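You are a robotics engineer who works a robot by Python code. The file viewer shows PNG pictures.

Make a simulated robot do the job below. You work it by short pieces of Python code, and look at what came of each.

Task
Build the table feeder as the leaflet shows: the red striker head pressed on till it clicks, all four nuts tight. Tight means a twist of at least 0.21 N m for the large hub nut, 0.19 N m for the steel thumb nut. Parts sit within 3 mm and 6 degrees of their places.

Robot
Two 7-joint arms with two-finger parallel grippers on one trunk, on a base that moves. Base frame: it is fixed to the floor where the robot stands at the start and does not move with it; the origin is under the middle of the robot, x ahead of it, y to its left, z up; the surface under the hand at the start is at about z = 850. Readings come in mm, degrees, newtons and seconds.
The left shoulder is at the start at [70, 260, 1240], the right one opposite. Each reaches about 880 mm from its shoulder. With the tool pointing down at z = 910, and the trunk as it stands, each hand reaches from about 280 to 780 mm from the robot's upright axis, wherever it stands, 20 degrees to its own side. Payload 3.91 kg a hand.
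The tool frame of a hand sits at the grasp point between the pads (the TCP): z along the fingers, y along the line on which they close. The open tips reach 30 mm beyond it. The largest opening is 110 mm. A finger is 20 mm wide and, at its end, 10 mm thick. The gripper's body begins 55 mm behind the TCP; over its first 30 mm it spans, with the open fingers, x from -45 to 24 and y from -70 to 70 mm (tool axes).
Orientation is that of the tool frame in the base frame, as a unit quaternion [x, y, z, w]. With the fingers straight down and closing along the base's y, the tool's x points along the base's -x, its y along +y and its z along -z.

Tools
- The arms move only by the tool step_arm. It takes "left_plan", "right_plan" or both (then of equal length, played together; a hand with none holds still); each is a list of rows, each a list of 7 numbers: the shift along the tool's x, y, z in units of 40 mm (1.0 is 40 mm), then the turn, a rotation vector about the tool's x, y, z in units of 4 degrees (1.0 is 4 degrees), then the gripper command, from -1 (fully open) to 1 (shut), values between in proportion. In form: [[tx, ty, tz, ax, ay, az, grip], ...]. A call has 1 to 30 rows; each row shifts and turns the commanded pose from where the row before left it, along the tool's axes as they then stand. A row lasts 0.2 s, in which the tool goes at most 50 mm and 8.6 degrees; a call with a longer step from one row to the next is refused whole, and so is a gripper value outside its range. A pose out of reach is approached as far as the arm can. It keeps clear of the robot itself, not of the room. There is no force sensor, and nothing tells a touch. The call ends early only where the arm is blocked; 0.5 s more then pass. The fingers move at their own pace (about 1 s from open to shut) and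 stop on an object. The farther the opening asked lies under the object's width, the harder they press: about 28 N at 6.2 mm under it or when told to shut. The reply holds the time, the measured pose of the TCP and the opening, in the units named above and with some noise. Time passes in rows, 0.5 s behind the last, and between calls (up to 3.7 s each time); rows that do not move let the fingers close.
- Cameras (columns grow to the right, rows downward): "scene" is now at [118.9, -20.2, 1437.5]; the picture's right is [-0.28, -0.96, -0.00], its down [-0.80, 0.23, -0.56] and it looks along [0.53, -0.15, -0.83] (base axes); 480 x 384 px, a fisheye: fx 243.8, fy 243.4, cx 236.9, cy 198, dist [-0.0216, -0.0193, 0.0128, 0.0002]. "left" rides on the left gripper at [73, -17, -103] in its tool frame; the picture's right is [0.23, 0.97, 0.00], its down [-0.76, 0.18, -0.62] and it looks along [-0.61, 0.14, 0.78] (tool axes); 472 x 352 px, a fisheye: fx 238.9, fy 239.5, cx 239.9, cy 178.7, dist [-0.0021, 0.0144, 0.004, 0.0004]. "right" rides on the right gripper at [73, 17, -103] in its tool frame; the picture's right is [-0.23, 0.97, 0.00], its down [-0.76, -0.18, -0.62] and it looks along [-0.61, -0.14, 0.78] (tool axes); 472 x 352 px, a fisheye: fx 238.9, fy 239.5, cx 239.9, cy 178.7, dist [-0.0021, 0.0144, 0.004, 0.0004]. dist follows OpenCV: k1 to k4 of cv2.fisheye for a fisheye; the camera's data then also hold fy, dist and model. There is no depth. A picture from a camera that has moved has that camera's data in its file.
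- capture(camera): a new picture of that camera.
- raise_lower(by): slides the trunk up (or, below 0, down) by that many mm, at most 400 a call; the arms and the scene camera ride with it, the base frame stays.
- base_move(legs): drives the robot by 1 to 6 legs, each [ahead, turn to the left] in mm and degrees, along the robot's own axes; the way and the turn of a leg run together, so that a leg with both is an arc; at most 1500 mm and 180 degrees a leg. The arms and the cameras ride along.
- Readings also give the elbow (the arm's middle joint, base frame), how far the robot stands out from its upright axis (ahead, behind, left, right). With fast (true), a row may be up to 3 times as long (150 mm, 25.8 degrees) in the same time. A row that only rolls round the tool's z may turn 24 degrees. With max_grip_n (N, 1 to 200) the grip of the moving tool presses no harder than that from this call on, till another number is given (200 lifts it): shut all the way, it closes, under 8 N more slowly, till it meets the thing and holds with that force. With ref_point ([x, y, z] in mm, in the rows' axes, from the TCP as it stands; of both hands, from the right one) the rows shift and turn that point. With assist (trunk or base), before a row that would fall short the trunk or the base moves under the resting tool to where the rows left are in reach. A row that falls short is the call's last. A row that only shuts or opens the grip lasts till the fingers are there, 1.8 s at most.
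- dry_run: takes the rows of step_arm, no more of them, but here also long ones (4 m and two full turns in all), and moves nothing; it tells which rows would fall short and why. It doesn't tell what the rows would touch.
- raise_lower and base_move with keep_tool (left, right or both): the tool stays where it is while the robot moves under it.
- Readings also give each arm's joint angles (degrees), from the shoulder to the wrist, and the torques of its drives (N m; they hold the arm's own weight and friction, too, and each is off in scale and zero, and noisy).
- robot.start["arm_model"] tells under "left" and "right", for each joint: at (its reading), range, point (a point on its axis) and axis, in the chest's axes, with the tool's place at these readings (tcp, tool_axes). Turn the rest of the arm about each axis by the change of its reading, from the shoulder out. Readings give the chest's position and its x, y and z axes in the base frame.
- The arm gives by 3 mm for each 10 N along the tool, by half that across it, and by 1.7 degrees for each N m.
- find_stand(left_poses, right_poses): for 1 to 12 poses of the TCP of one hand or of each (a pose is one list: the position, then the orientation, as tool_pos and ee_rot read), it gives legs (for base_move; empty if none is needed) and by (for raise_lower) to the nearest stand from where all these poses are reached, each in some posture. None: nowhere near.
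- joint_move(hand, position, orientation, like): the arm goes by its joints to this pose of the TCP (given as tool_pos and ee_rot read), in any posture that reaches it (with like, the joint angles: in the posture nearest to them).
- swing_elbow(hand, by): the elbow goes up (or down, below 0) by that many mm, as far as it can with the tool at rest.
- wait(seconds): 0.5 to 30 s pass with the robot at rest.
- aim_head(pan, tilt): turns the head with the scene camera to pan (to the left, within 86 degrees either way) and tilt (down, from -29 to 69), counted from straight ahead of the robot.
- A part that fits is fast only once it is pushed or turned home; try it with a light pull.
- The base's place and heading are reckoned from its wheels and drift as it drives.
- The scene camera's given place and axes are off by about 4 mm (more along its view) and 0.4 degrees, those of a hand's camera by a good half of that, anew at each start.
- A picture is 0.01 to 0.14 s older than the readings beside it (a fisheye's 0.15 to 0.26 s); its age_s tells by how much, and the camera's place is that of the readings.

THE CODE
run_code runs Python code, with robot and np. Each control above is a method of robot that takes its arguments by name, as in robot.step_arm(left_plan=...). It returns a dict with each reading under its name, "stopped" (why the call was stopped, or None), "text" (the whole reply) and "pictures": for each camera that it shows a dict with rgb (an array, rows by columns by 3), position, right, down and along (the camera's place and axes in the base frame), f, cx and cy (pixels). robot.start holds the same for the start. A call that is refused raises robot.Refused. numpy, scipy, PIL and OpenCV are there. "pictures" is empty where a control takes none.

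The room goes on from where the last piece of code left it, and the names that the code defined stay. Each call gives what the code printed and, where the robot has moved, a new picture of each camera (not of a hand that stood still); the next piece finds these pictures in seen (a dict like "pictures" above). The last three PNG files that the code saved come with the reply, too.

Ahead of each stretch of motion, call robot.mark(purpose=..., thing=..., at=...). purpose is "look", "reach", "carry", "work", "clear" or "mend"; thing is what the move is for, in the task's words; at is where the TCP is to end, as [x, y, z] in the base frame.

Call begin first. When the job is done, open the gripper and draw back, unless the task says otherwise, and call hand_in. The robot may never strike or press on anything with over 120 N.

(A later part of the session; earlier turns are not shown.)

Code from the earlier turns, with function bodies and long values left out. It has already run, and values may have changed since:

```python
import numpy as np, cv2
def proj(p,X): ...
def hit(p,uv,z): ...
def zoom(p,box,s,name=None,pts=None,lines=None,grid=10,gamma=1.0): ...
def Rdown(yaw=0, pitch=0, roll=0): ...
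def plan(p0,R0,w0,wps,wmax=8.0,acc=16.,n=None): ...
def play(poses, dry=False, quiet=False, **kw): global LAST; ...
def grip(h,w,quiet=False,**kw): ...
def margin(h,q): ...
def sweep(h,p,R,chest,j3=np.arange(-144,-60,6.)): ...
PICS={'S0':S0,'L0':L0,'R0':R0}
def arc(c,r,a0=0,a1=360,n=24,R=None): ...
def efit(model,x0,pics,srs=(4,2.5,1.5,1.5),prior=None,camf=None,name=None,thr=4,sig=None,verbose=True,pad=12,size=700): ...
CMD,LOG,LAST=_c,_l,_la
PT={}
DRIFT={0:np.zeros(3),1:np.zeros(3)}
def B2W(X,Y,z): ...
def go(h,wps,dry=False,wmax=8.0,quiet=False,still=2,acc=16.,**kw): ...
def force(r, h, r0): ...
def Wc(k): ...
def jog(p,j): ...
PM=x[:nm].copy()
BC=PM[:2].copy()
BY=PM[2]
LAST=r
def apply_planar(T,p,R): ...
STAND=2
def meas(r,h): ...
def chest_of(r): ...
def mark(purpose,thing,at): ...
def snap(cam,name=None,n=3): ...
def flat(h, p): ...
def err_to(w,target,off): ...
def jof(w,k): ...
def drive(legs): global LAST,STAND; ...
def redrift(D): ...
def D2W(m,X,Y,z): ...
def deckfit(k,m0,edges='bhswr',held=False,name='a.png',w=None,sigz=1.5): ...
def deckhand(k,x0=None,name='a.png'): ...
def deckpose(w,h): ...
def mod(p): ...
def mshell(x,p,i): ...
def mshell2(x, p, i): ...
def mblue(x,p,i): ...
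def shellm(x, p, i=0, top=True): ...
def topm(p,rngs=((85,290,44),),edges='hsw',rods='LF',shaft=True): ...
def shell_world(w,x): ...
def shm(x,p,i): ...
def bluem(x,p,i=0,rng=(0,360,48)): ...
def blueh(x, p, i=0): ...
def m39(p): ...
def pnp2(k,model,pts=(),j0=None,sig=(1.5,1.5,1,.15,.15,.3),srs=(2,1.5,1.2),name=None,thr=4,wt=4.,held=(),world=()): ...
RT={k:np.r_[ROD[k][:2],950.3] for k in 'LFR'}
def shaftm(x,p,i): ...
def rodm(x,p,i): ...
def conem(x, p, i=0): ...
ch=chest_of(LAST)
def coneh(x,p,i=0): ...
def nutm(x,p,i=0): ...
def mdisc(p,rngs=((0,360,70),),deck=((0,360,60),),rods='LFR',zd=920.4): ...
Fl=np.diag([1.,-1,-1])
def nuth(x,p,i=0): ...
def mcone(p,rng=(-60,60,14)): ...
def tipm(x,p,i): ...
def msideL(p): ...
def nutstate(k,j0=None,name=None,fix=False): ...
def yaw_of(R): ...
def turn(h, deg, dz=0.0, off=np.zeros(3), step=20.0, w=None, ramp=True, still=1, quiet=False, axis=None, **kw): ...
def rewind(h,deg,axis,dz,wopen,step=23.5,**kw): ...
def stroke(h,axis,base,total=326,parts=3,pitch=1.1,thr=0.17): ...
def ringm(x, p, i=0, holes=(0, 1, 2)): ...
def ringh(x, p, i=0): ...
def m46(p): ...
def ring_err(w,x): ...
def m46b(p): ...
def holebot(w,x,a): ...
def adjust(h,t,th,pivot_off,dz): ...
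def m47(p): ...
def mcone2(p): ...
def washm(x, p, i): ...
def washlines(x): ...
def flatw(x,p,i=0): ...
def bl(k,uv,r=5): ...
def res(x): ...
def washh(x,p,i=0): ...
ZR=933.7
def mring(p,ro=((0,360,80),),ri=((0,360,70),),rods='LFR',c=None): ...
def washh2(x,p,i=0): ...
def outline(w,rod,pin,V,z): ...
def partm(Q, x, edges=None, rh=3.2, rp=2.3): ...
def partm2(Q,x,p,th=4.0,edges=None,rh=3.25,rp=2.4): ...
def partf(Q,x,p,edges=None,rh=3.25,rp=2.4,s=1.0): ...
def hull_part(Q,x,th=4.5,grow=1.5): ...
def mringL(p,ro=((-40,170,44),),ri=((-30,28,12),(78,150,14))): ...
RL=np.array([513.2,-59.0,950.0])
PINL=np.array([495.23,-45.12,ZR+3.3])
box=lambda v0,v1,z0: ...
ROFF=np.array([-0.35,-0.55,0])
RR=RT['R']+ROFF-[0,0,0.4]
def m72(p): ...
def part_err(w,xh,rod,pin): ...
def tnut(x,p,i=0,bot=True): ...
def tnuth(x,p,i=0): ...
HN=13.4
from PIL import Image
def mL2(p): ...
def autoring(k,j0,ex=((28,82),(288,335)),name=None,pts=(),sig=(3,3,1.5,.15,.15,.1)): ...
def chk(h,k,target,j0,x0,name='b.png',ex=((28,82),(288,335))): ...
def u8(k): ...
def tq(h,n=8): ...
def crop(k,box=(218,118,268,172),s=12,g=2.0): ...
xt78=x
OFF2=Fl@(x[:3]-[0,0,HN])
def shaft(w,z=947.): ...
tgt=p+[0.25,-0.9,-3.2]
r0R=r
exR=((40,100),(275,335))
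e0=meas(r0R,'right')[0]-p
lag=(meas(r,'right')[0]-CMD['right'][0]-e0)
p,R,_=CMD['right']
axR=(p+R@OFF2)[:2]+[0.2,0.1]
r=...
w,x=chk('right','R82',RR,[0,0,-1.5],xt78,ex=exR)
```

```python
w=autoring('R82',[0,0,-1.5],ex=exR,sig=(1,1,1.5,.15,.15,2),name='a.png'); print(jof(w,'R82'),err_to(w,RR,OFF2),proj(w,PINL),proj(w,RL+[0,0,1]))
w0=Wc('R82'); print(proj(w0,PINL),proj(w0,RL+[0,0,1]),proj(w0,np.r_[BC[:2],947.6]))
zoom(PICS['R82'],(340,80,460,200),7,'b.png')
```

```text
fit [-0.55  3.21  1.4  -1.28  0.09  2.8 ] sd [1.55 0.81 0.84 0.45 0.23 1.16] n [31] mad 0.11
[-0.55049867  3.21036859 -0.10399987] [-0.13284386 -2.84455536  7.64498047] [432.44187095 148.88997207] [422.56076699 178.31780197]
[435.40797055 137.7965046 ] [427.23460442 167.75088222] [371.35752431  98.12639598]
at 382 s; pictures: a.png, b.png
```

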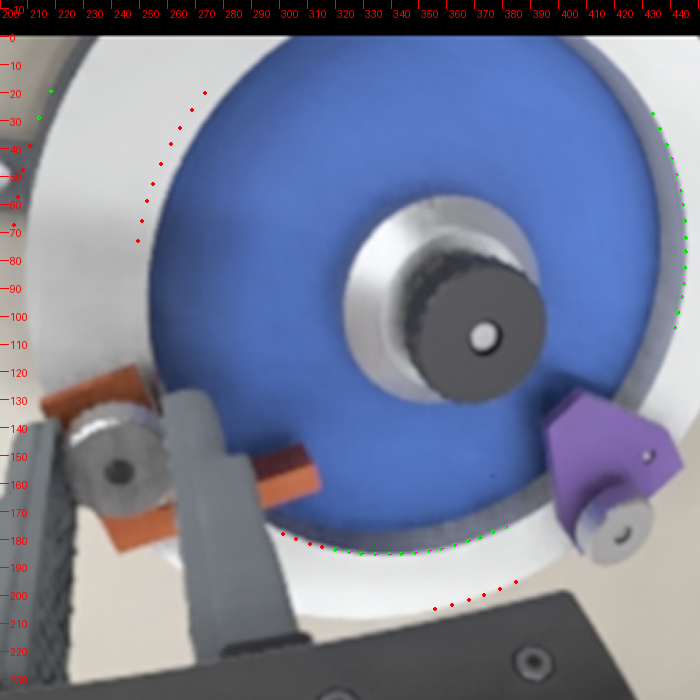

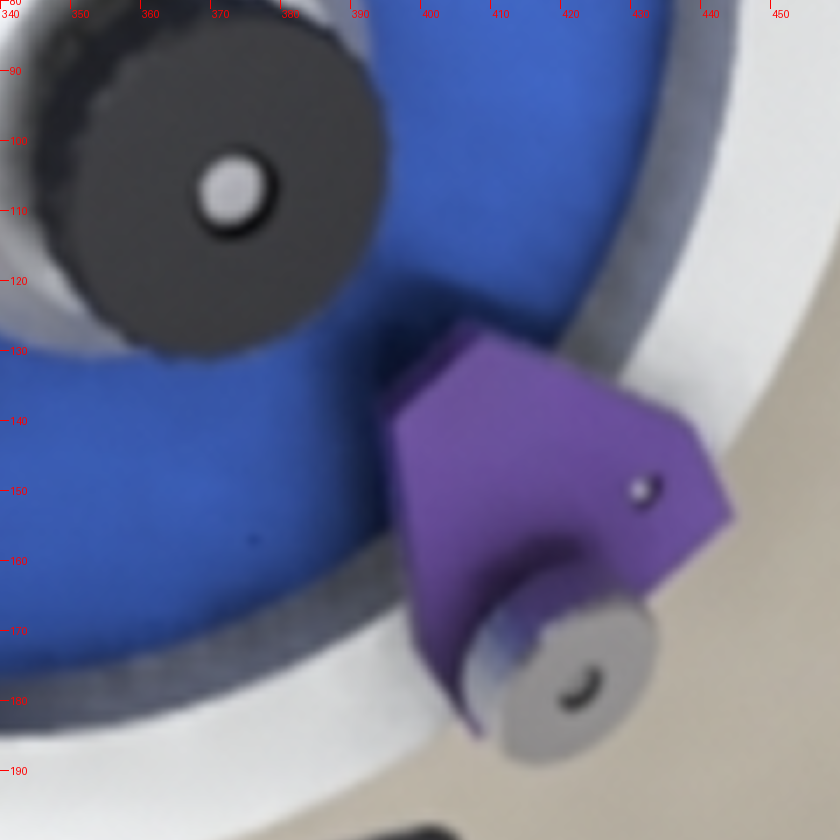

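```python
def autoring2(k,j0,pts,ex,name=None,sig=(1.5,1.5,1.5,.15,.15,.5)):
    # first the turn from the given points, then the rims
    from scipy.optimize import least_squares
    W=Wc(k); f=lambda t:np.concatenate([proj(jog(W,np.r_[j0,0,0,t]),np.array(X))-uv for X,uv in pts])
    th=least_squares(f,[0.]).x[0]; j=np.r_[j0,0,0,th]; w0=jog(W,j); c=np.r_[BC[:2],ZR]; segs=[]
    for rr in (99.43,73.46):
        for a in range(0,360,10):
            if any(lo<=a+5<=hi for lo,hi in ex): continue
            P,T=arc(c,rr,BY+a+1.5,BY+a+8.5,3); uv=np.array([proj(w0,X) for X in P])
            if (uv[:,0]<8).any() or (uv[:,0]>463).any() or (uv[:,1]<4).any() or (uv[:,1]>230).any(): continue
            if rr>90 and ((w0['position']-P[1])*(P[1]-c)).sum()>0: continue
            segs.append((P,T))
    print('turn',round(th,2)); return pnp2(k,lambda p:segs,pts=pts,j0=j,sig=sig,srs=(3,2,1.5,1.2),name=name,wt=2.)
w=autoring2('R82',[0.5,0,-1.5],[(PINL,(431.7,150.0)),(RL+[0,0,1],(422.5,178.2))],exR,name='a.png'); print(jof(w,'R82'),err_to(w,RR,OFF2))
```

```text
turn 4.02
fit [-1.11 -0.11  0.54  0.06 -0.22 -0.25] sd [0.79 0.2  0.34 0.16 0.28 0.37] n [47] mad 0.11
pt res [array([-0.3, -0.5]), array([-0.6,  0.1])]
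[-0.61104182 -0.11101956 -0.9616293 ] [-0.22802842 -0.28029718  8.51050601]
at 382 s; pictures: a.png
```

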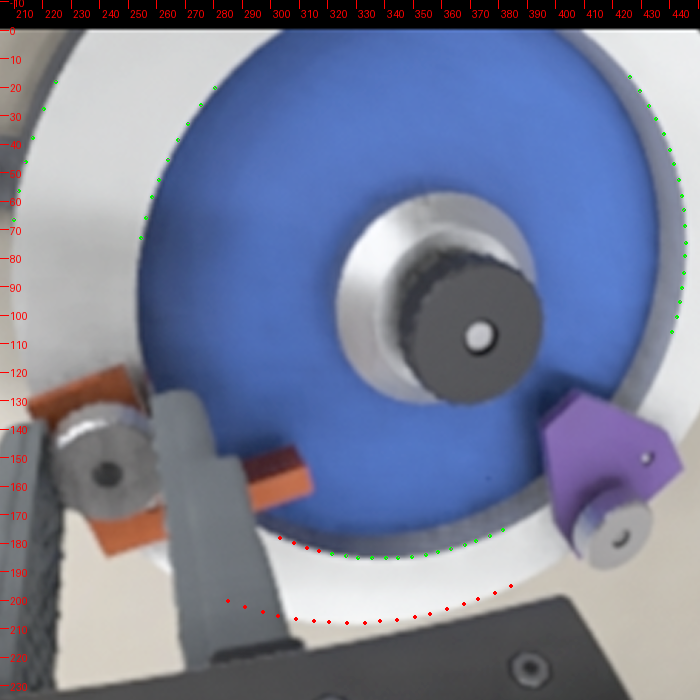

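```python
for i in range(3):
    r=rewind('right',326,axR,1.6 if i==0 else 0.,31); r1R=r
    r,tight=stroke('right',axR,0.38,total=326,parts=2 if i<2 else 3,pitch=1.0); print(tight,force(r,'right',r1R))
    if tight: break
snap('right','R83'); zoom(PICS['R83'],(340,80,460,200),7,'b.png'); Image.fromarray(crop('R83',(218,122,268,176))).save('a.png')
```

```text
regrip t 386.6 w 22.7 j7 -156.4 err [ 1.8 -0.3 -1.4] tq [23.14, 3.57, 6.69, -4.06, -0.61, -0.1, 0.42]
t 388.8 None yaw 180.0 lag 0.03 err [ 0.7  1.  -1.3] w 22.8 j7 -0.3 tq [22.54, 1.21, 8.55, -3.5, -0.47, -0.22, 0.4]
t 390.9 None yaw 17.0 lag -0.31 err [-0.1  1.4 -1.2] w 21.8 j7 162.5 tq [22.88, 1.97, 8.36, -3.61, -0.22, -0.46, 0.44]
False [ 0.  -3.8 -0.4]
regrip t 396.1 w 22.8 j7 -156.8 err [ 0.5  0.3 -0.9] tq [21.77, 2.47, 6.93, -3.75, -0.2, 0.06, 0.37]
t 398.4 None yaw 180.0 lag -0.08 err [ 1.4  1.  -1.1] w 22.8 j7 -0.6 tq [21.96, 2.28, 7.99, -2.82, -0.92, -0.09, 0.44]
t 400.5 None yaw 17.0 lag -0.43 err [ 1.   0.9 -0.9] w 21.7 j7 162.6 tq [22.11, 1.28, 7.94, -3.36, -0.64, -0.1, 0.33]
False [ 1.2 -1.7 -1.8]
regrip t 405.6 w 22.9 j7 -157.1 err [ 1.3  0.4 -1.5] tq [21.59, 2.49, 6.03, -3.75, -0.92, 0.19, 0.42]
t 407.3 None yaw 234.3 lag -0.08 err [ 0.7  0.4 -1.4] w 22.8 j7 -53.3 tq [21.93, 1.82, 8.29, -3.47, -0.36, 0.0, 0.42]
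t 408.8 None yaw 125.7 lag 0.01 err [ 1.2  0.1 -1.5] w 21.6 j7 53.8 tq [22.03, 2.17, 7.86, -3.07, -0.85, -0.13, 0.39]
t 410.4 None yaw 17.0 lag -0.08 err [-0.3 -0.  -1.2] w 21.6 j7 162.2 tq [21.22, 2.14, 8.15, -3.1, -0.21, -0.49, 0.44]
False [-0.2 -3.  -0.7]
R83 cam-cmd [ 0.32  0.92 -3.06] [-0.06  0.06 -0.25]
at 410 s; pictures: scene, b.png, a.png
```

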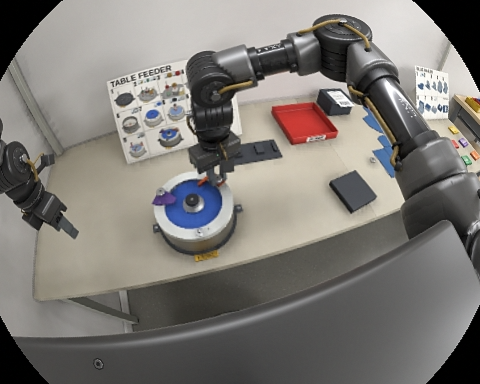

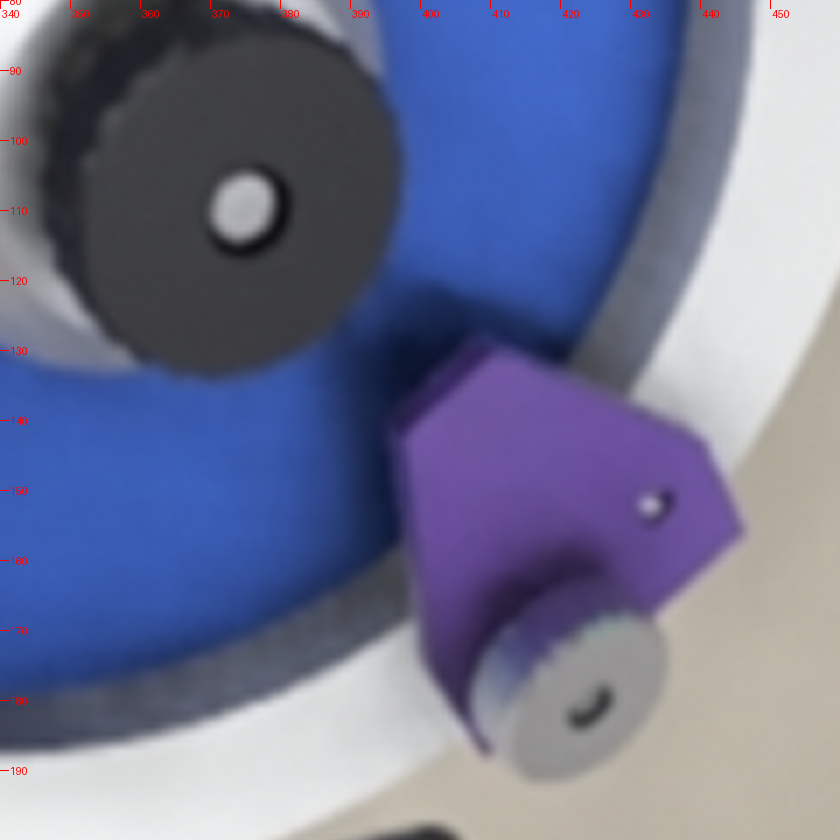

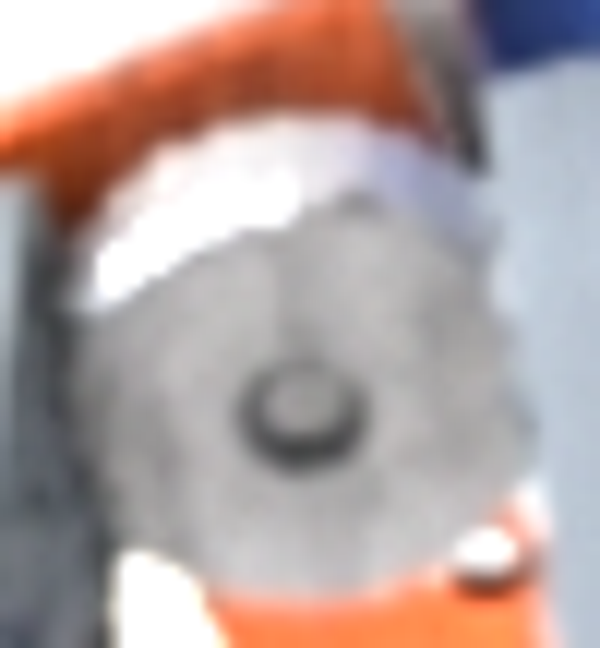

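```python
w=autoring2('R83',[0.,0,-1.5],[(PINL,(433.3,152.2)),(RL+[0,0,1],(423.9,180.6))],exR); print(jof(w,'R83'),w['tool'][0])
for i in range(2):
    r=rewind('right',326,axR,0.3 if i==0 else 0.,31); r1R=r
    r,tight=stroke('right',axR,0.40,total=326,parts=5,pitch=1.0,thr=0.15); print(tight,force(r,'right',r1R))
    if tight: break
```

```text
turn 4.16
fit [-1.55 -0.11 -0.57 -0.03 -0.39 -0.48] sd [0.72 0.19 0.3  0.14 0.21 0.41] n [53] mad 0.08
pt res [array([-0.4, -0.5]), array([-0.7,  0.1])]
[-1.54582209 -0.10987528 -2.06891987] [ 474.38109641 -202.03931712  971.22593237]
regrip t 415.5 w 22.8 j7 -157.3 err [ 1.4  1.7 -2.3] tq [21.93, 2.1, 6.73, -3.57, -0.47, 0.03, 0.45]
t 416.8 None yaw 277.8 lag -0.03 err [ 0.9  1.6 -2.3] w 22.9 j7 -94.7 tq [22.14, 2.38, 8.41, -3.24, -0.03, -0.04, 0.45]
t 418.1 None yaw 212.6 lag -0.14 err [ 0.4  0.7 -2. ] w 22.9 j7 -32.0 tq [22.81, 1.21, 8.73, -3.31, -0.36, -0.38, 0.42]
t 419.2 None yaw 147.4 lag 0.41 err [ 0.8 -0.5 -1.4] w 21.9 j7 31.4 tq [21.99, 2.36, 8.0, -3.04, -0.92, 0.02, 0.53]
t 420.4 None yaw 82.2 lag -0.05 err [ 0.4 -0.5 -1.3] w 22.5 j7 97.0 tq [22.16, 0.92, 8.1, -2.98, -0.4, 0.03, 0.36]
t 422.0 None yaw 17.0 lag 0.49 err [ 0.6 -0.2 -1.1] w 22.9 j7 161.4 tq [21.39, 2.49, 7.26, -3.72, -0.87, -0.35, 0.5]
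False [-0.6  0.1  0.7]
regrip t 427.6 w 21.7 j7 -157.0 err [ 0.2  1.  -2.6] tq [21.79, 2.24, 6.33, -3.84, -0.68, 0.23, 0.37]
t 428.8 None yaw 277.8 lag 0.29 err [ 0.2  0.5 -2.1] w 23.2 j7 -95.6 tq [22.13, 2.18, 7.71, -4.29, -0.44, -0.13, 0.59]
True [-1.4 -1.6 -0.8]
at 429 s; pictures: scene, right
```

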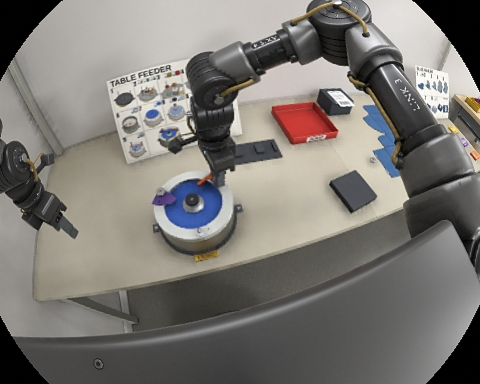

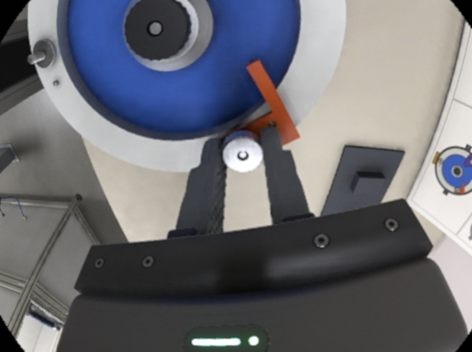

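```python
T=[]
for i in range(6):
    r=turn('right',7,dz=0,axis=axR,still=0,step=8,ramp=False); T.append(r['right_joint torques'][6])
    if T[-1]-0.40>0.28: break
print(T,force(r,'right',r1R))
```

```text
t 429.4 None yaw 270.8 lag 0.13 err [-0.   0.6 -2.1] w 23.2 j7 -88.2 tq [21.92, 1.67, 8.06, -3.69, -0.36, -0.24, 0.46]
t 429.9 None yaw 263.8 lag 0.32 err [-0.   0.6 -2.1] w 22.8 j7 -81.8 tq [21.94, 1.94, 8.14, -3.87, -0.31, -0.2, 0.42]
t 430.6 None yaw 256.8 lag -0.21 err [ 0.1  1.  -2.3] w 22.0 j7 -74.6 tq [21.81, 1.53, 8.29, -3.24, -0.21, -0.1, 0.33]
t 431.1 None yaw 249.8 lag 0.99 err [ 0.3  1.2 -2.3] w 22.1 j7 -69.0 tq [21.53, 2.71, 7.56, -2.96, -0.88, 0.08, 0.75]
[0.46, 0.42, 0.33, 0.75] [ 2.1 -0.5 -1.8]
at 431 s; pictures: scene, right
```

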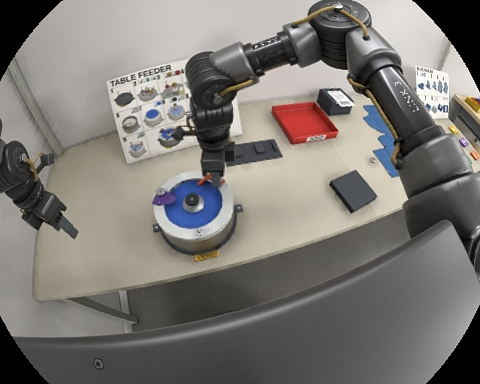

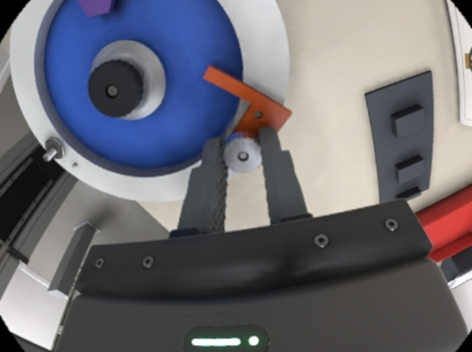

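```python
snap('scene','S_t2'); S=Wc('S_t2'); n3=np.array(PT['nut3'],float); print(n3,proj(S,np.r_[n3[:2],863]))
zoom(PICS['S_t2'],(345,130,410,190),14,'a.png')
ch=chest_of(LAST)
for yw in (200,220,240):
    q=sweep('right',np.r_[n3[:2],884],Rdown(BY+yw),ch); print(yw,[(np.round(a),round(margin('right',a))) for a in q[:2]])
RF=RT['F']+ROFF
for yw in (370,180,40):
    q=sweep('right',np.r_[RF[:2],975],Rdown(BY+yw),ch); print(yw,[(np.round(a),round(margin('right',a))) for a in q[:3]])
```

```text
Traceback (most recent call last):
  File "code250", line 1, in <module>
    snap('scene','S_t2'); S=Wc('S_t2'); n3=np.array(PT['nut3'],float); print(n3,proj(S,np.r_[n3[:2],863]))
                            ~~^^^^^^^^
KeyError: 'cmd'
at 431 s; pictures: none, as the robot has not moved
```

```python
n3=np.array(PT['nut3'],float); print(n3)
zoom(PICS['S_t2'],(345,130,410,190),14,'a.png')
ch=chest_of(LAST)
for yw in (200,220,240):
    q=sweep('right',np.r_[n3[:2],884],Rdown(BY+yw),ch); print(yw,[(np.round(a),round(margin('right',a))) for a in q[:2]])
RF=RT['F']+ROFF
for yw in (370,180,40):
    q=sweep('right',np.r_[RF[:2],975],Rdown(BY+yw),ch); print(yw,[(np.round(a),round(margin('right',a))) for a in q[:3]])
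print([n for n in ('W','Ws','world','tow','Wp') if n in globals()], DRIFT[STAND])
Sg=PICS['S_t2']; X=hit(Sg,(373,158.5),863); print(X, apply_planar(DRIFT[STAND],X,np.eye(3))[0])
```

```text
[ 343.54153211 -759.50692856  862.15594578]
200 [(array([  93.,   56., -126.,   52.,  -63.,   21., -109.]), 21), (array([  90.,   57., -120.,   51.,  -66.,   18., -112.]), 18)]
220 [(array([  93.,   56., -126.,   52.,  -63.,   21., -129.]), 21), (array([  90.,   57., -120.,   51.,  -66.,   18., -132.]), 18)]
240 [(array([  93.,   56., -126.,   52.,  -63.,   21., -149.]), 21), (array([  90.,   57., -120.,   51.,  -66.,   18., -152.]), 18)]
370 [(array([ 111.,   -4., -114.,  119.,  -58.,    7., -159.]), 19), (array([ 106.,   -2., -108.,  118.,  -66.,    5., -160.]), 18), (array([ 116.,   -7., -120.,  119.,  -50.,    8., -158.]), 16)]
180 [(array([ 111.,   -4., -114.,  119.,  -58.,    7.,   31.]), 19), (array([ 106.,   -2., -108.,  118.,  -66.,    5.,   30.]), 18), (array([ 116.,   -7., -120.,  119.,  -50.,    8.,   32.]), 16)]
40 [(array([ 111.,   -4., -114.,  119.,  -58.,    7.,  171.]), 19), (array([ 106.,   -2., -108.,  118.,  -66.,    5.,  170.]), 18), (array([ 116.,   -7., -120.,  119.,  -50.,    8.,  172.]), 16)]
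['W'] [-0.08004532 -1.78566453  0.11077262]
[ 348.92621578 -767.68106852  863.        ] [ 350.32971124 -768.79070333  863.        ]
at 431 s; pictures: a.png
```

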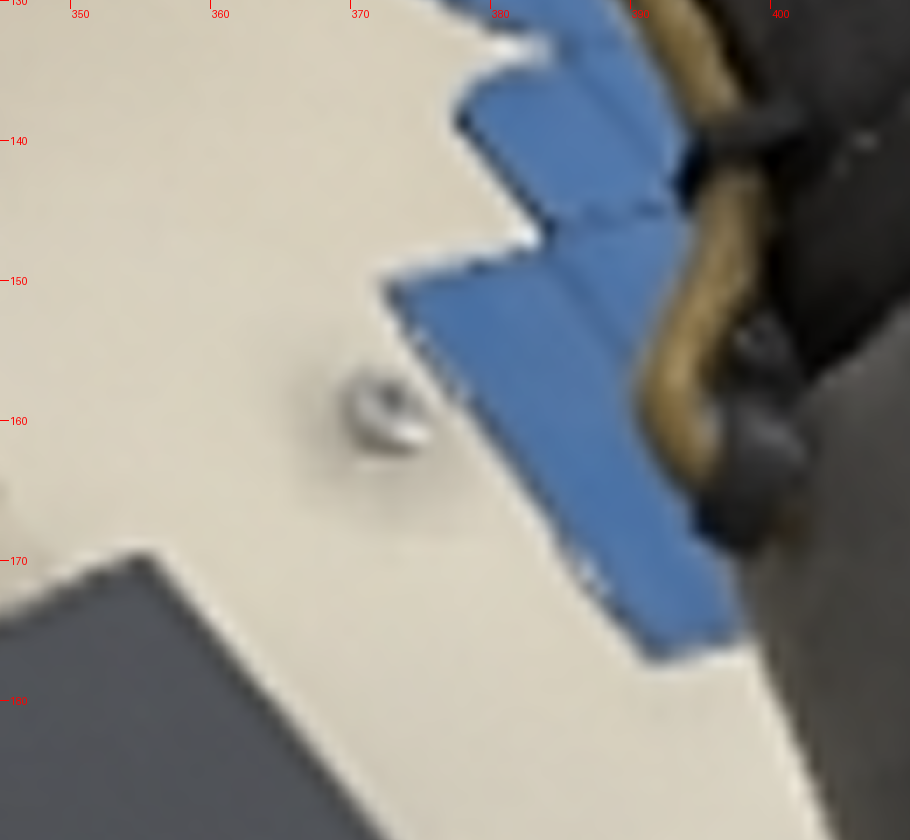

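```python
A=hit(Sg,(372.5,150.5),851); Bq=hit(Sg,(391,177),851); u=(Bq-A)[:2]/np.linalg.norm((Bq-A)[:2]); print('cardboard dist',np.cross(u,(X-A)[:2]),np.degrees(np.arctan2(u[1],u[0]))-BY)
p,R,_=CMD['right']; R3=Rdown(BY+235); h3=np.array([346.,-763,922])
pr=[(p,R,38.)]*3+plan(p,R,38.,[dict(p=p+[0,0,42],R=R,w=38,b=25),dict(p=h3+[8,35,55],R=R3,w=42,b=40),dict(p=h3,R=R3,w=42)])
print(len(pr),[q[0].round(0) for q in pr[2:9]])
play({'right':pr},dry=True)
```

```text
cardboard dist -39.74930849001884 179.0341033922268
20 [array([ 476., -202.,  973.]), array([ 476., -202.,  983.]), array([ 475., -207., 1007.]), array([ 466., -243., 1012.]), array([ 456., -286., 1009.]), array([ 446., -329., 1005.]), array([ 437., -372., 1002.])]
20 rows: every row is in reach
at 431 s; pictures: scene
```

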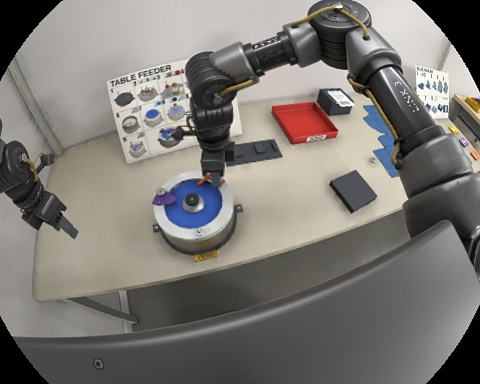

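```python
mark('reach','thumb nut',np.r_[h3[:2],884])
r=play({'right':pr+[pr[-1]]*3}); snap('right','R84')
w=Wc('R84'); uv=proj(w,np.r_[h3[:2],863]); print(uv)
zoom(PICS['R84'],(int(uv[0])-45,int(uv[1])-45,int(uv[0])+45,int(uv[1])+45),9,'a.png')
```

```text
t 436.9 stopped None chest [9.7, -1.1, 1240.3]
right [ 350.19289889 -763.30988907  918.3       ] err [ 4.2 -0.3 -3.7] [-0.28 -0.23  0.23] yaw 235.2 w 41.6 
   q [97.9, 56.3, -127.2, 52.9, -67.1, 21.3, -145.2] tq [18.26, -2.54, 6.39, -3.87, -0.19, -0.02, 0.42] elb [162.6, -617.9, 1251.3]
R84 cam-cmd [ 4.12  0.95 -3.46] [-0.24 -0.18  0.17]
[241.86347094 125.26527017]
at 437 s; pictures: scene, right, a.png
```

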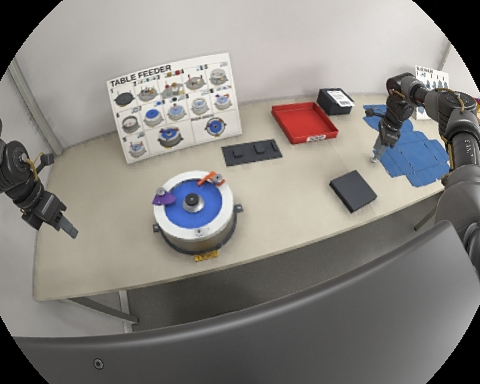

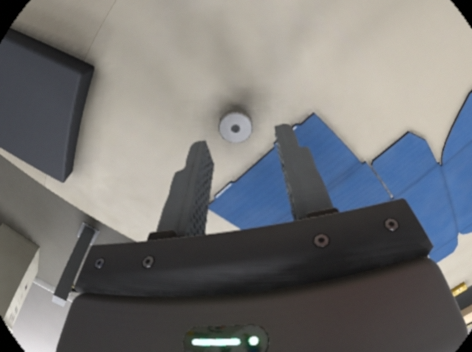

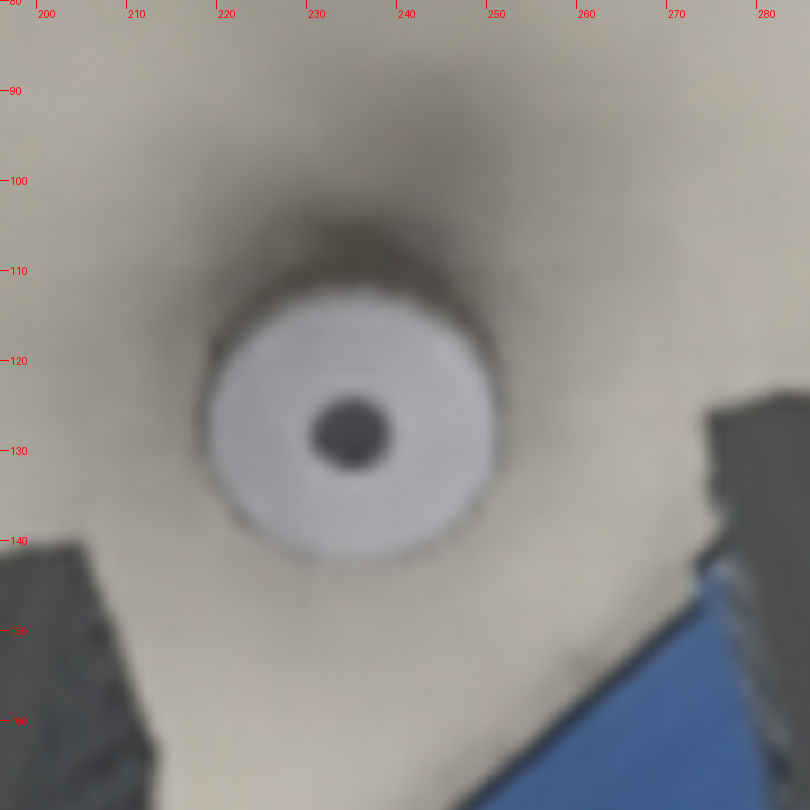

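```python
w=Wc('R84'); X0=hit(w,(234.9,128.2),866.3); print(X0)
x=efit(lambda x,p,i:[arc(np.array(x[:3]),x[3],0,360,30),arc(np.array(x[:3]),3.15,0,360,12)],np.r_[X0,11.3],[w],sig=(2,2,.7,.5),srs=(2,1.5),name='a.png')
for uv in((275,147),(250,168),(313,113)): 
    P=hit(w,uv,855); print(P, R3.T@(P-np.r_[x[:2],855]))
```

```text
[ 343.02266847 -758.87622089  866.3       ]
fit [ 343.41 -758.9   866.21   11.39] sd [0.43 0.21 0.92 0.11] n [42] mad 0.18
[ 337.92232368 -797.82687858  855.        ] [-29.39062487  26.10120701   0.        ]
[ 309.96543629 -789.9412235   855.        ] [-45.58160244   1.98433835   0.        ]
[ 378.25694433 -807.7274598   855.        ] [-5.0748532  59.77087258  0.        ]
at 437 s; pictures: a.png
```

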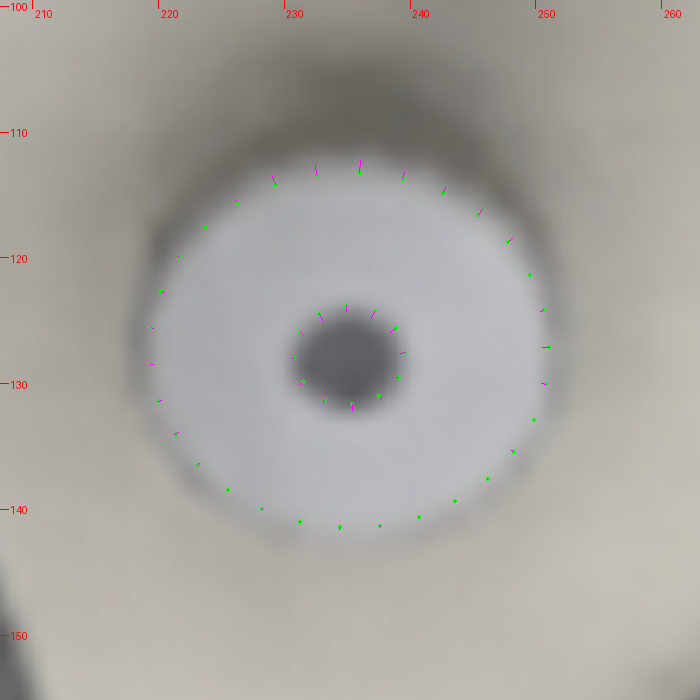

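```python
n3g=np.array([343.2,-758.9,885.2])
r=go('right',[dict(p=n3g+[0,0,20],R=R3,w=38,b=8),dict(p=n3g,R=R3,w=36,v=12)],still=1)
r=grip('right',0); snap('right','R85')
x=efit(tnuth,xt78,[flat('right',PICS['R85'])],sig=(2,.2,.7,.3,.3,.03,.1,.3),srs=(3,2,1.5),name='a.png'); xt85=x
```

```text
t 438.2 stopped None chest [9.6, -1.1, 1240.3]
right [ 346.78497853 -759.21647011  881.5       ] err [ 3.6 -0.3 -3.7] [-0.22 -0.08  0.23] yaw 235.2 w 37.0 
   q [92.7, 56.0, -126.0, 52.6, -62.7, 20.8, -143.5] tq [18.47, -0.7, 5.82, -4.2, -0.18, 0.1, 0.36] elb [165.8, -616.3, 1232.7]
t 439.0 stopped None chest [9.7, -1.0, 1240.3]
right [ 346.98497815 -759.21608344  881.3       ] err [ 3.8 -0.3 -3.9] [-0.22 -0.08  0.23] yaw 235.2 w 21.8 
   q [92.7, 56.0, -126.1, 52.5, -62.7, 20.9, -143.5] tq [18.57, -0.77, 5.91, -4.18, -0.3, 0.08, 0.37] elb [165.8, -616.3, 1232.7]
R85 cam-cmd [ 3.72 -0.72 -4.68] [-0.26 -0.12  0.19]
fit [ -1.52   0.13 -19.37   0.05  -0.2   11.64   3.08   9.41] sd [0.56 0.13 0.82 0.39 0.43 0.04 0.07 0.35] n [30] mad 0.13
at 439 s; pictures: scene, right, a.png
```

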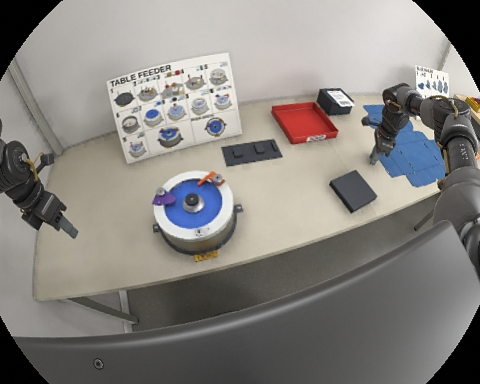

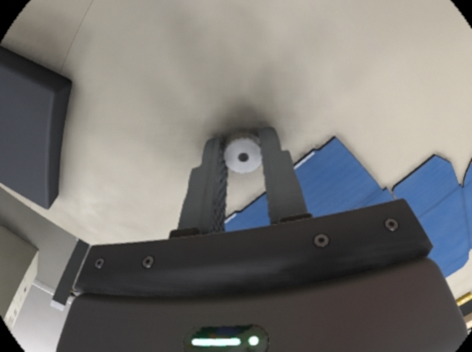

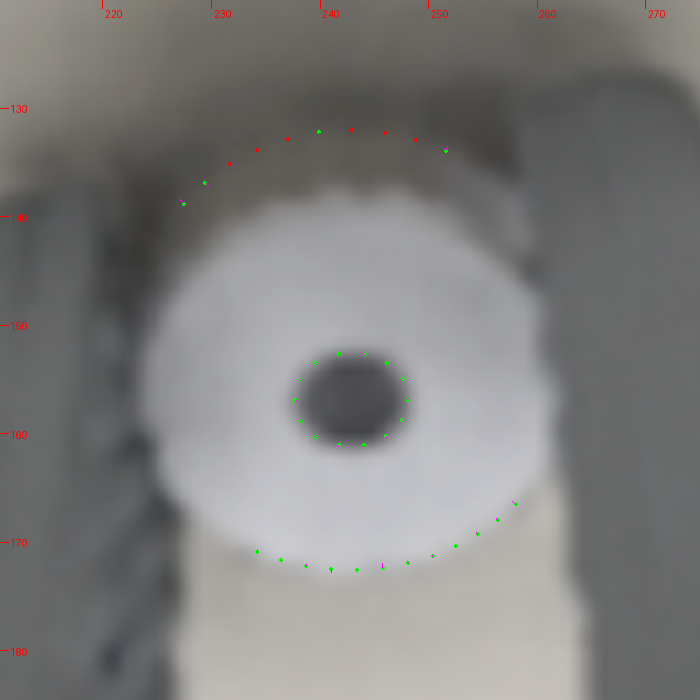

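```python
OFF3=Fl@(np.array([-1.35,0.13,-19.1])-[0,0,HN]); RF=RT['F']+ROFF; RF[2]=950
R4=Rdown(BY+370); hov3=RF+[0,0,6.5]-R4@OFF3-np.array([0.,-0.4,-2.7]); print(hov3)
p0,R0,_=CMD['right']
pr=plan(p0,R0,0,[dict(p=p0+[0,0,50],R=R0,w=0,b=30),dict(p=np.array([362,-430,1012.]),R=Rdown(BY+290),w=0,b=60),dict(p=hov3+[0,0,20],R=R4,w=0,b=14),dict(p=hov3,R=R4,w=0,v=10)])
for q in pr: print(q[0].round(0),round(yaw_of(q[1])),end='; ')
play({'right':pr},dry=True)
```

```text
[368.77128578 -97.61204672 991.7       ]
[ 343. -759.  896.] 235; [ 343. -756.  921.] 235; [ 345. -728.  943.] 240; [ 347. -684.  953.] 247; [ 350. -641.  963.] 255; [ 352. -597.  973.] 262; [ 355. -554.  983.] 269; [ 357. -511.  993.] 277; [ 360. -467. 1003.] 284; [ 362. -425. 1009.] 291; [ 363. -393. 1011.] 299; [ 363. -361. 1012.] 307; [ 364. -328. 1012.] 314; [ 365. -296. 1012.] 322; [ 365. -264. 1012.] 330; [ 366. -232. 1012.] 338; [ 367. -199. 1012.] 346; [ 367. -167. 1012.] 353; [ 368. -135. 1012.] 1; [ 368. -111. 1012.] 7; [ 369. -101. 1008.] 10; [ 369.  -98. 1000.] 10; [369. -98. 992.] 10; 23 rows: every row is in reach
at 439 s; pictures: scene
```

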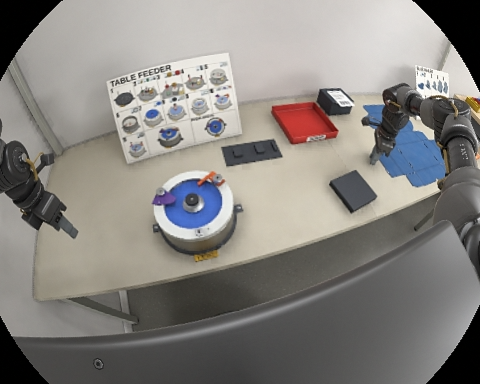

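```python
mark('carry','thumb nut',hov3-[0,0,15])
r=play({'right':pr+[pr[-1]]*4}); r0R=r; snap('right','R86')
im=Image.fromarray(u8('R86')); im.resize((im.width*3,im.height*3),Image.BICUBIC).save('b.png')
w=Wc('R86'); print(proj(w,np.r_[BC[:2],947.6]),proj(w,B2W(0,-PM[8],PM[9])+ROFF),PM, proj(w,np.r_[RF[:2],937.6]))
x=efit(tnuth,xt85,[flat('right',PICS['R86'])],sig=(2,.2,.5,.3,.3,.03,.1,.3),srs=(3,2,1.5),name='a.png'); xt86=x
```

```text
t 444.5 stopped None chest [10.7, -0.7, 1241.0]
right [370.9038962  -96.56860147 988.7       ] err [ 2.1  1.  -3. ] [ 0.22 -0.24 -0.08] yaw 9.9 w 21.8 
   q [107.9, -2.5, -107.8, 118.7, -65.2, 6.9, -159.5] tq [19.21, 3.17, 8.2, -2.53, -0.25, 0.07, 0.39] elb [378.7, -314.9, 1352.0]
R86 cam-cmd [ 1.36  1.35 -3.17] [ 0.23 -0.25 -0.18]
[246.78600648 221.30133364] [151.42656711 168.23756984] [ 453.24757975 -119.30849969  -14.62752309  107.57437238  857.1535439    85.56450172    2.77247753  950.24504036  117.2081612   857.33813432    4.1902907 ] [241.63711576 130.08749693]
fit [ -1.47   0.11 -19.31   0.05  -0.25  11.64   3.06   9.48] sd [0.37 0.11 0.54 0.39 0.38 0.04 0.07 0.28] n [35] mad 0.08
at 445 s; pictures: scene, right, b.png, a.png
```

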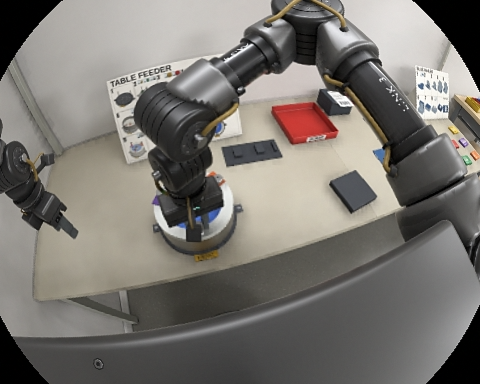

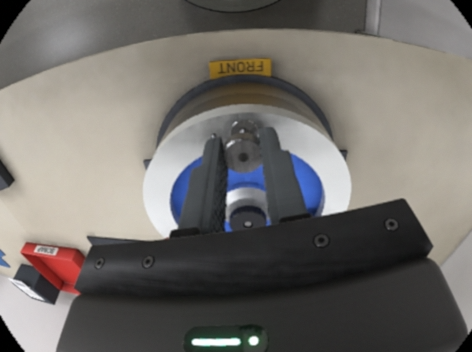

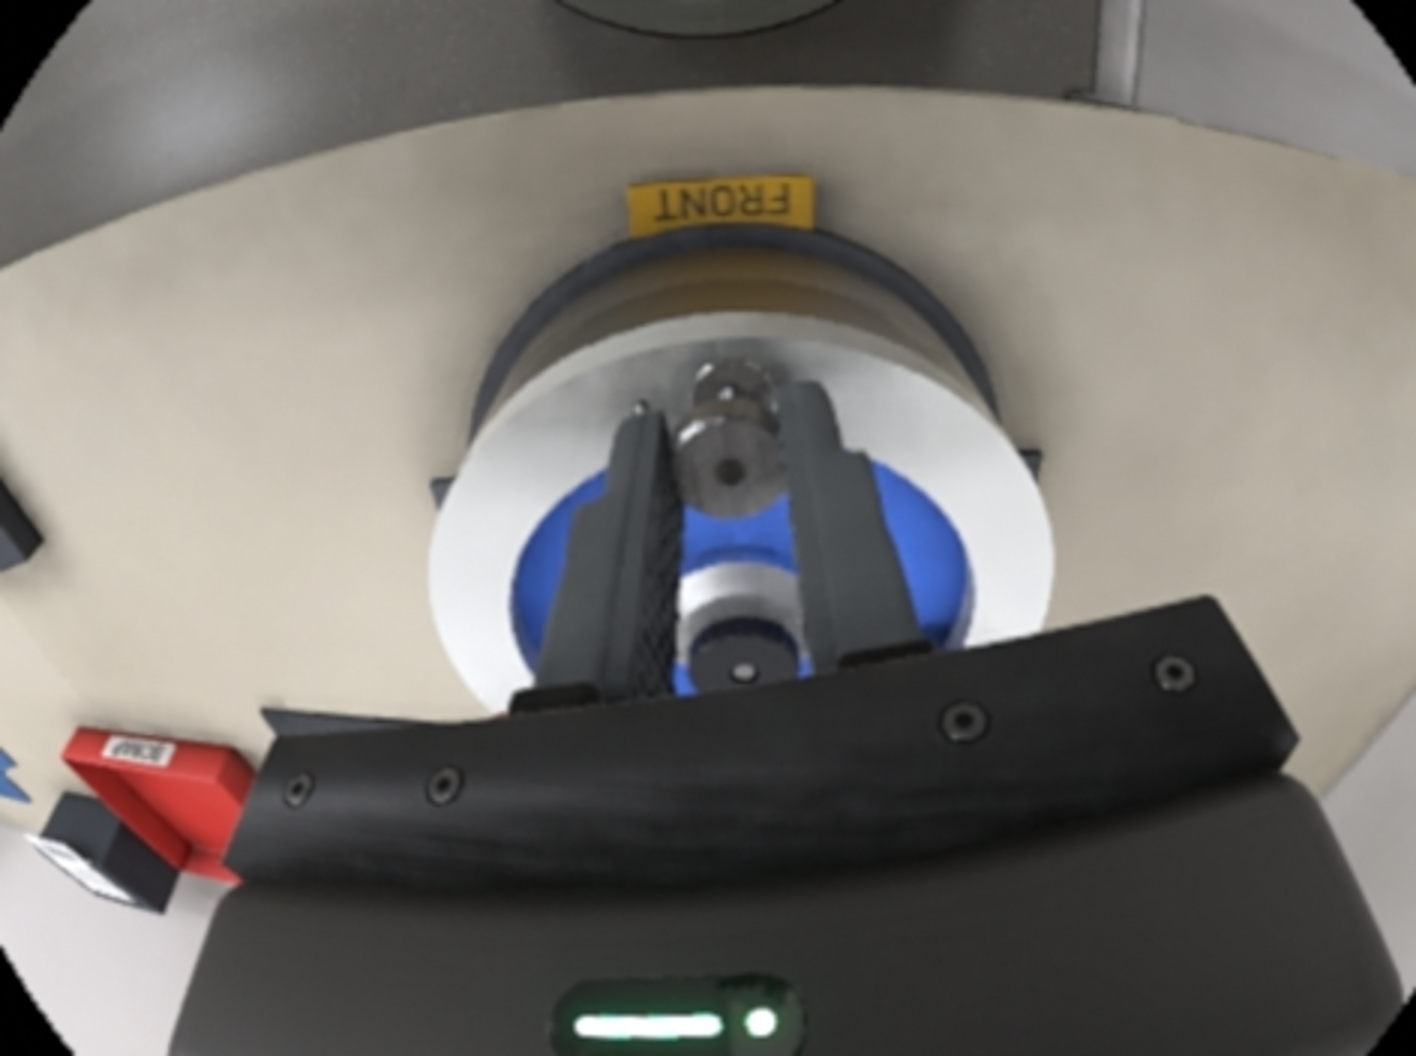

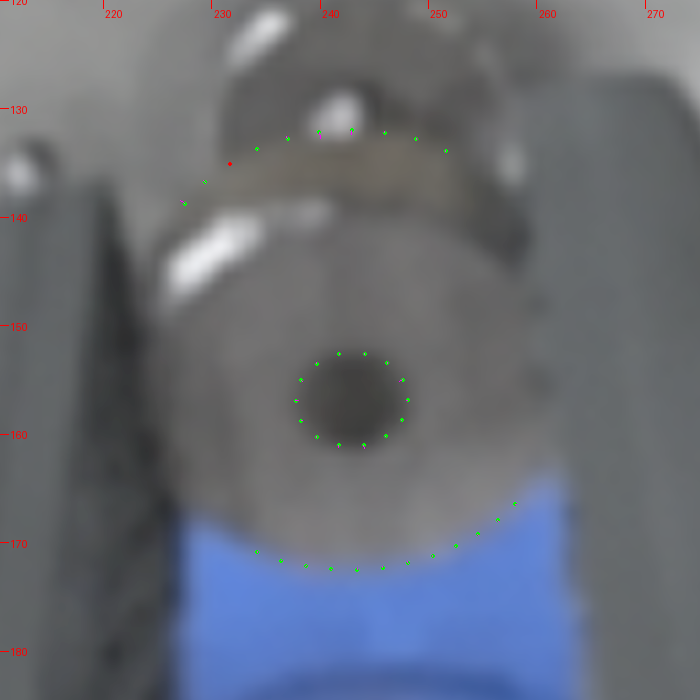

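```python
def mF(p):
    c=np.r_[BC[:2],ZR]
    return [arc(c,99.43,BY+a,BY+b,n) for a,b,n in((95,168,22),(195,290,26))]+[arc(c,73.46,BY+a,BY+b,n) for a,b,n in((80,135,14),(215,285,16))]
w=pnp2('R86',mF,pts=[],j0=[0.5,0,-2.8],sig=(3,3,1,.15,.15,.15),srs=(4,2.5,1.5,1.2),name='a.png')
OFF3=Fl@(xt86[:3]-[0,0,HN]); print(jof(w,'R86'),err_to(w,RF,OFF3),proj(w,np.r_[RF[:2],937.6]),proj(w,np.array([453.0,-119.75,947.3])))
L=[np.array([proj(w,X) for X in arc(np.r_[RF[:2],937.6],r_,0,360,40)[0]]) for r_ in(2.6,9.5)]
zoom(PICS['R86'],(220,110,266,150),20,'b.png',pts=np.concatenate(L))
zoom(PICS['R86'],(230,205,266,235),16,'c.png')
```

```text
fit [-0.6  -1.1  -0.7   0.14 -0.05 -0.  ] sd [0.19 0.34 0.28 0.14 0.19 0.2 ] n [53] mad 0.09
[-0.10095703 -1.09585094 -3.50310383] [-0.05298852  0.60929698 -5.491507  ] [243.03661198 132.04688376] [247.41566701 223.71548904]
Traceback (most recent call last):
  File "code258", line 7, in <module>
    zoom(PICS['R86'],(220,110,266,150),20,'b.png',pts=np.concatenate(L))
    ~~~~^^^^^^^^^^^^^^^^^^^^^^^^^^^^^^^^^^^^^^^^^^^^^^^^^^^^^^^^^^^^^^^^
ValueError: operands could not be broadcast together with shapes (2,) (3,)
at 445 s; pictures: a.png
```

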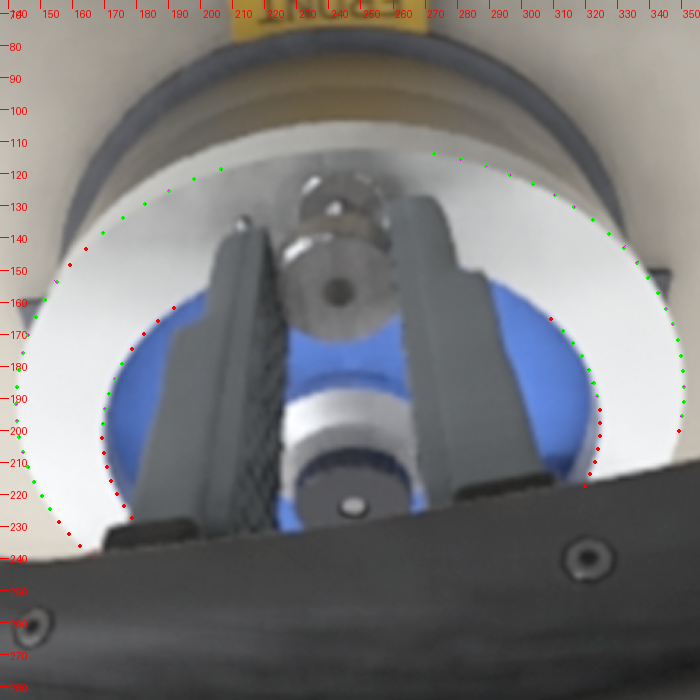

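```python
p,R,wd=CMD['right']; tgt=p+[0,0.6,-3.2]
r=go('right',dict(p=tgt,R=R,w=0,v=10),still=3); r0R=r
snap('right','R87')
w=pnp2('R87',mF,pts=[],j0=[0,-1,-3.3],sig=(3,3,1,.15,.15,.15),srs=(3,2,1.5,1.2))
print(jof(w,'R87'),err_to(w,RF,OFF3),proj(w,np.r_[RF[:2],937.6]),proj(w,np.array([453.0,-119.75,947.3])))
Image.fromarray(np.concatenate([crop('R87',(220,112,266,176),g=1.5),crop('R87',(224,182,270,246),g=1.5)],1)).save('b.png')
```

```text
t 445.4 stopped None chest [10.6, -0.8, 1241.0]
right [369.90447808 -96.87053426 985.8       ] err [ 1.1  0.1 -2.7] [ 0.22 -0.24 -0.08] yaw 9.9 w 21.8 
   q [107.6, -2.7, -108.1, 118.5, -65.2, 6.5, -159.7] tq [18.99, 2.71, 8.21, -2.58, -0.24, 0.04, 0.4] elb [374.7, -312.6, 1344.8]
R87 cam-cmd [ 0.43  1.15 -4.02] [ 0.22 -0.29  0.08]
fit [ 0.19 -0.39 -0.1   0.12 -0.08 -0.  ] sd [0.19 0.34 0.29 0.14 0.21 0.2 ] n [50] mad 0.08
[ 0.19243497 -1.39028051 -3.40354262] [-0.36630045  0.31263542 -2.39202383] [242.57037599 133.83668757] [247.08582518 226.16404744]
at 445 s; pictures: scene, right, b.png
```

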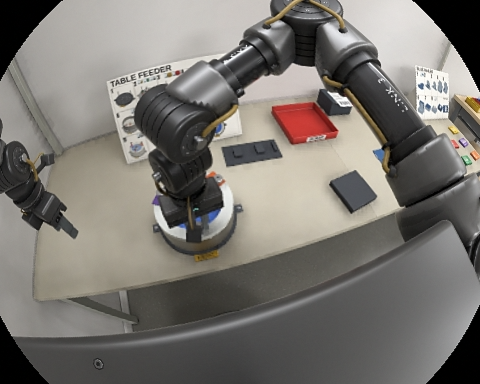

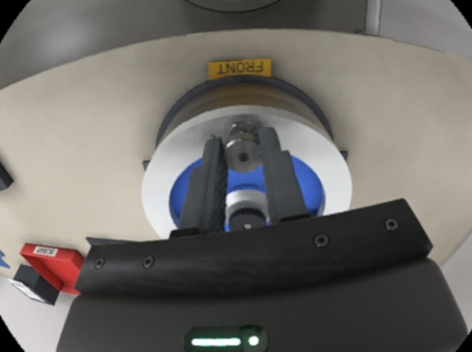

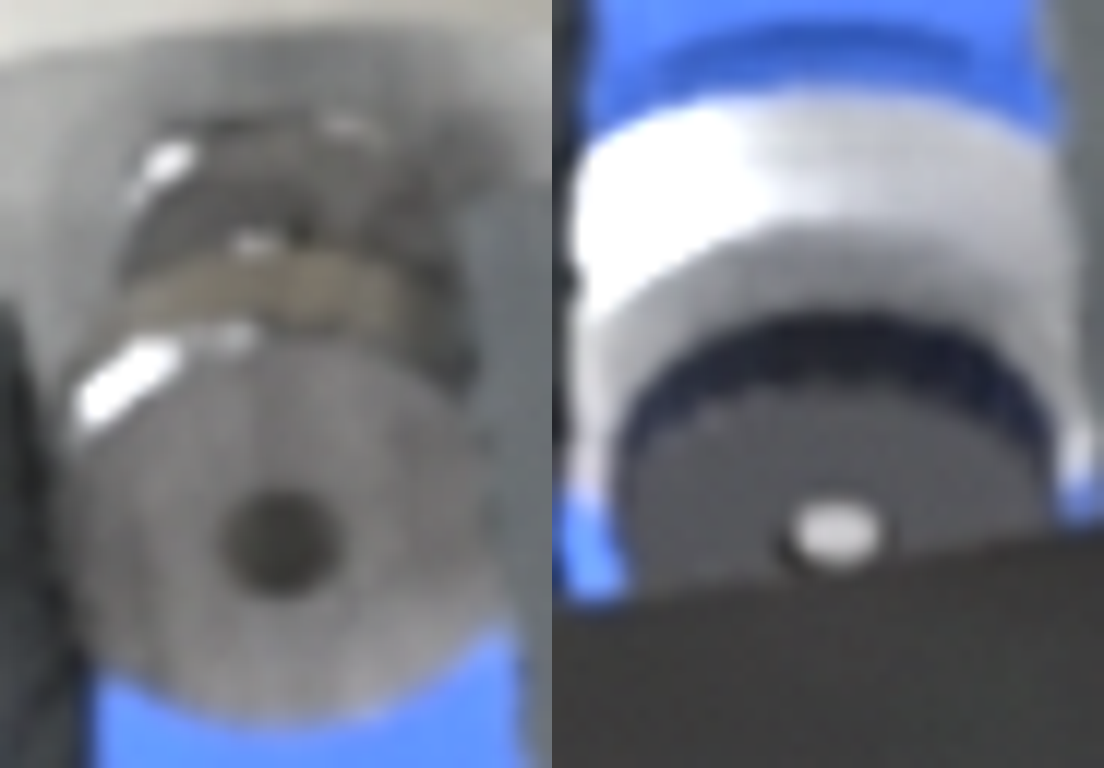

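```python
p,R,wd=CMD['right']; e0=meas(r0R,'right')[0]-p
r=go('right',dict(p=p+[-0.3,0.3,-6.5],R=R,w=0,v=8),still=0); lag=(meas(r,'right')[0]-CMD['right'][0]-e0); print(lag,force(r,'right',r0R))
if lag[2]<1.8:
    p=CMD['right'][0]; r=go('right',dict(p=p+[0,0,-5.2],R=R,w=0,v=6),still=2); print(meas(r,'right')[0]-CMD['right'][0]-e0,force(r,'right',r0R))
snap('right','R88')
w=pnp2('R88',mF,pts=[],j0=[0,-1,-2.5],sig=(3,3,1.5,.15,.15,.15),srs=(3,2,1.5,1.2)); print(jof(w,'R88'),err_to(w,RF,OFF3))
Image.fromarray(crop('R88',(218,112,268,176))).save('b.png')
```

```text
t 446.7 stopped None chest [10.8, -0.7, 1241.0]
right [368.50332069 -96.27324206 978.4       ] err [ 0.   0.4 -3.6] [ 0.22 -0.35 -0.08] yaw 9.9 w 21.8 
   q [106.8, -2.9, -108.6, 118.5, -65.0, 5.4, -159.6] tq [18.49, 3.11, 8.3, -2.0, -0.24, 0.13, 0.4] elb [374.8, -311.9, 1339.8]
[-1.10115739  0.29729219 -0.9       ] [ 1.3  0.6 -0.2]
t 447.4 stopped None chest [10.9, -0.6, 1241.1]
right [368.40351421 -96.37343521 975.        ] err [-0.1  0.3 -1.8] [ 0.22 -0.35 -0.08] yaw 9.9 w 21.8 
   q [106.3, -3.0, -108.9, 118.3, -65.0, 4.9, -159.8] tq [17.24, 2.32, 7.39, -1.07, -0.16, 0.55, 0.45] elb [378.8, -316.4, 1336.9]
[-1.20096387  0.19709905  0.9       ] [3.6 0.9 2.6]
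R88 cam-cmd [ 0.25  0.65 -2.77] [ 0.2  -0.33 -0.06]
fit [ 0.07 -0.41  0.76  0.16 -0.07 -0.  ] sd [0.17 0.33 0.3  0.16 0.21 0.2 ] n [43] mad 0.10
[ 0.07435388 -1.41494635 -1.73927542] [0.05737472 0.01619542 7.64406359]
at 447 s; pictures: scene, right, b.png
```

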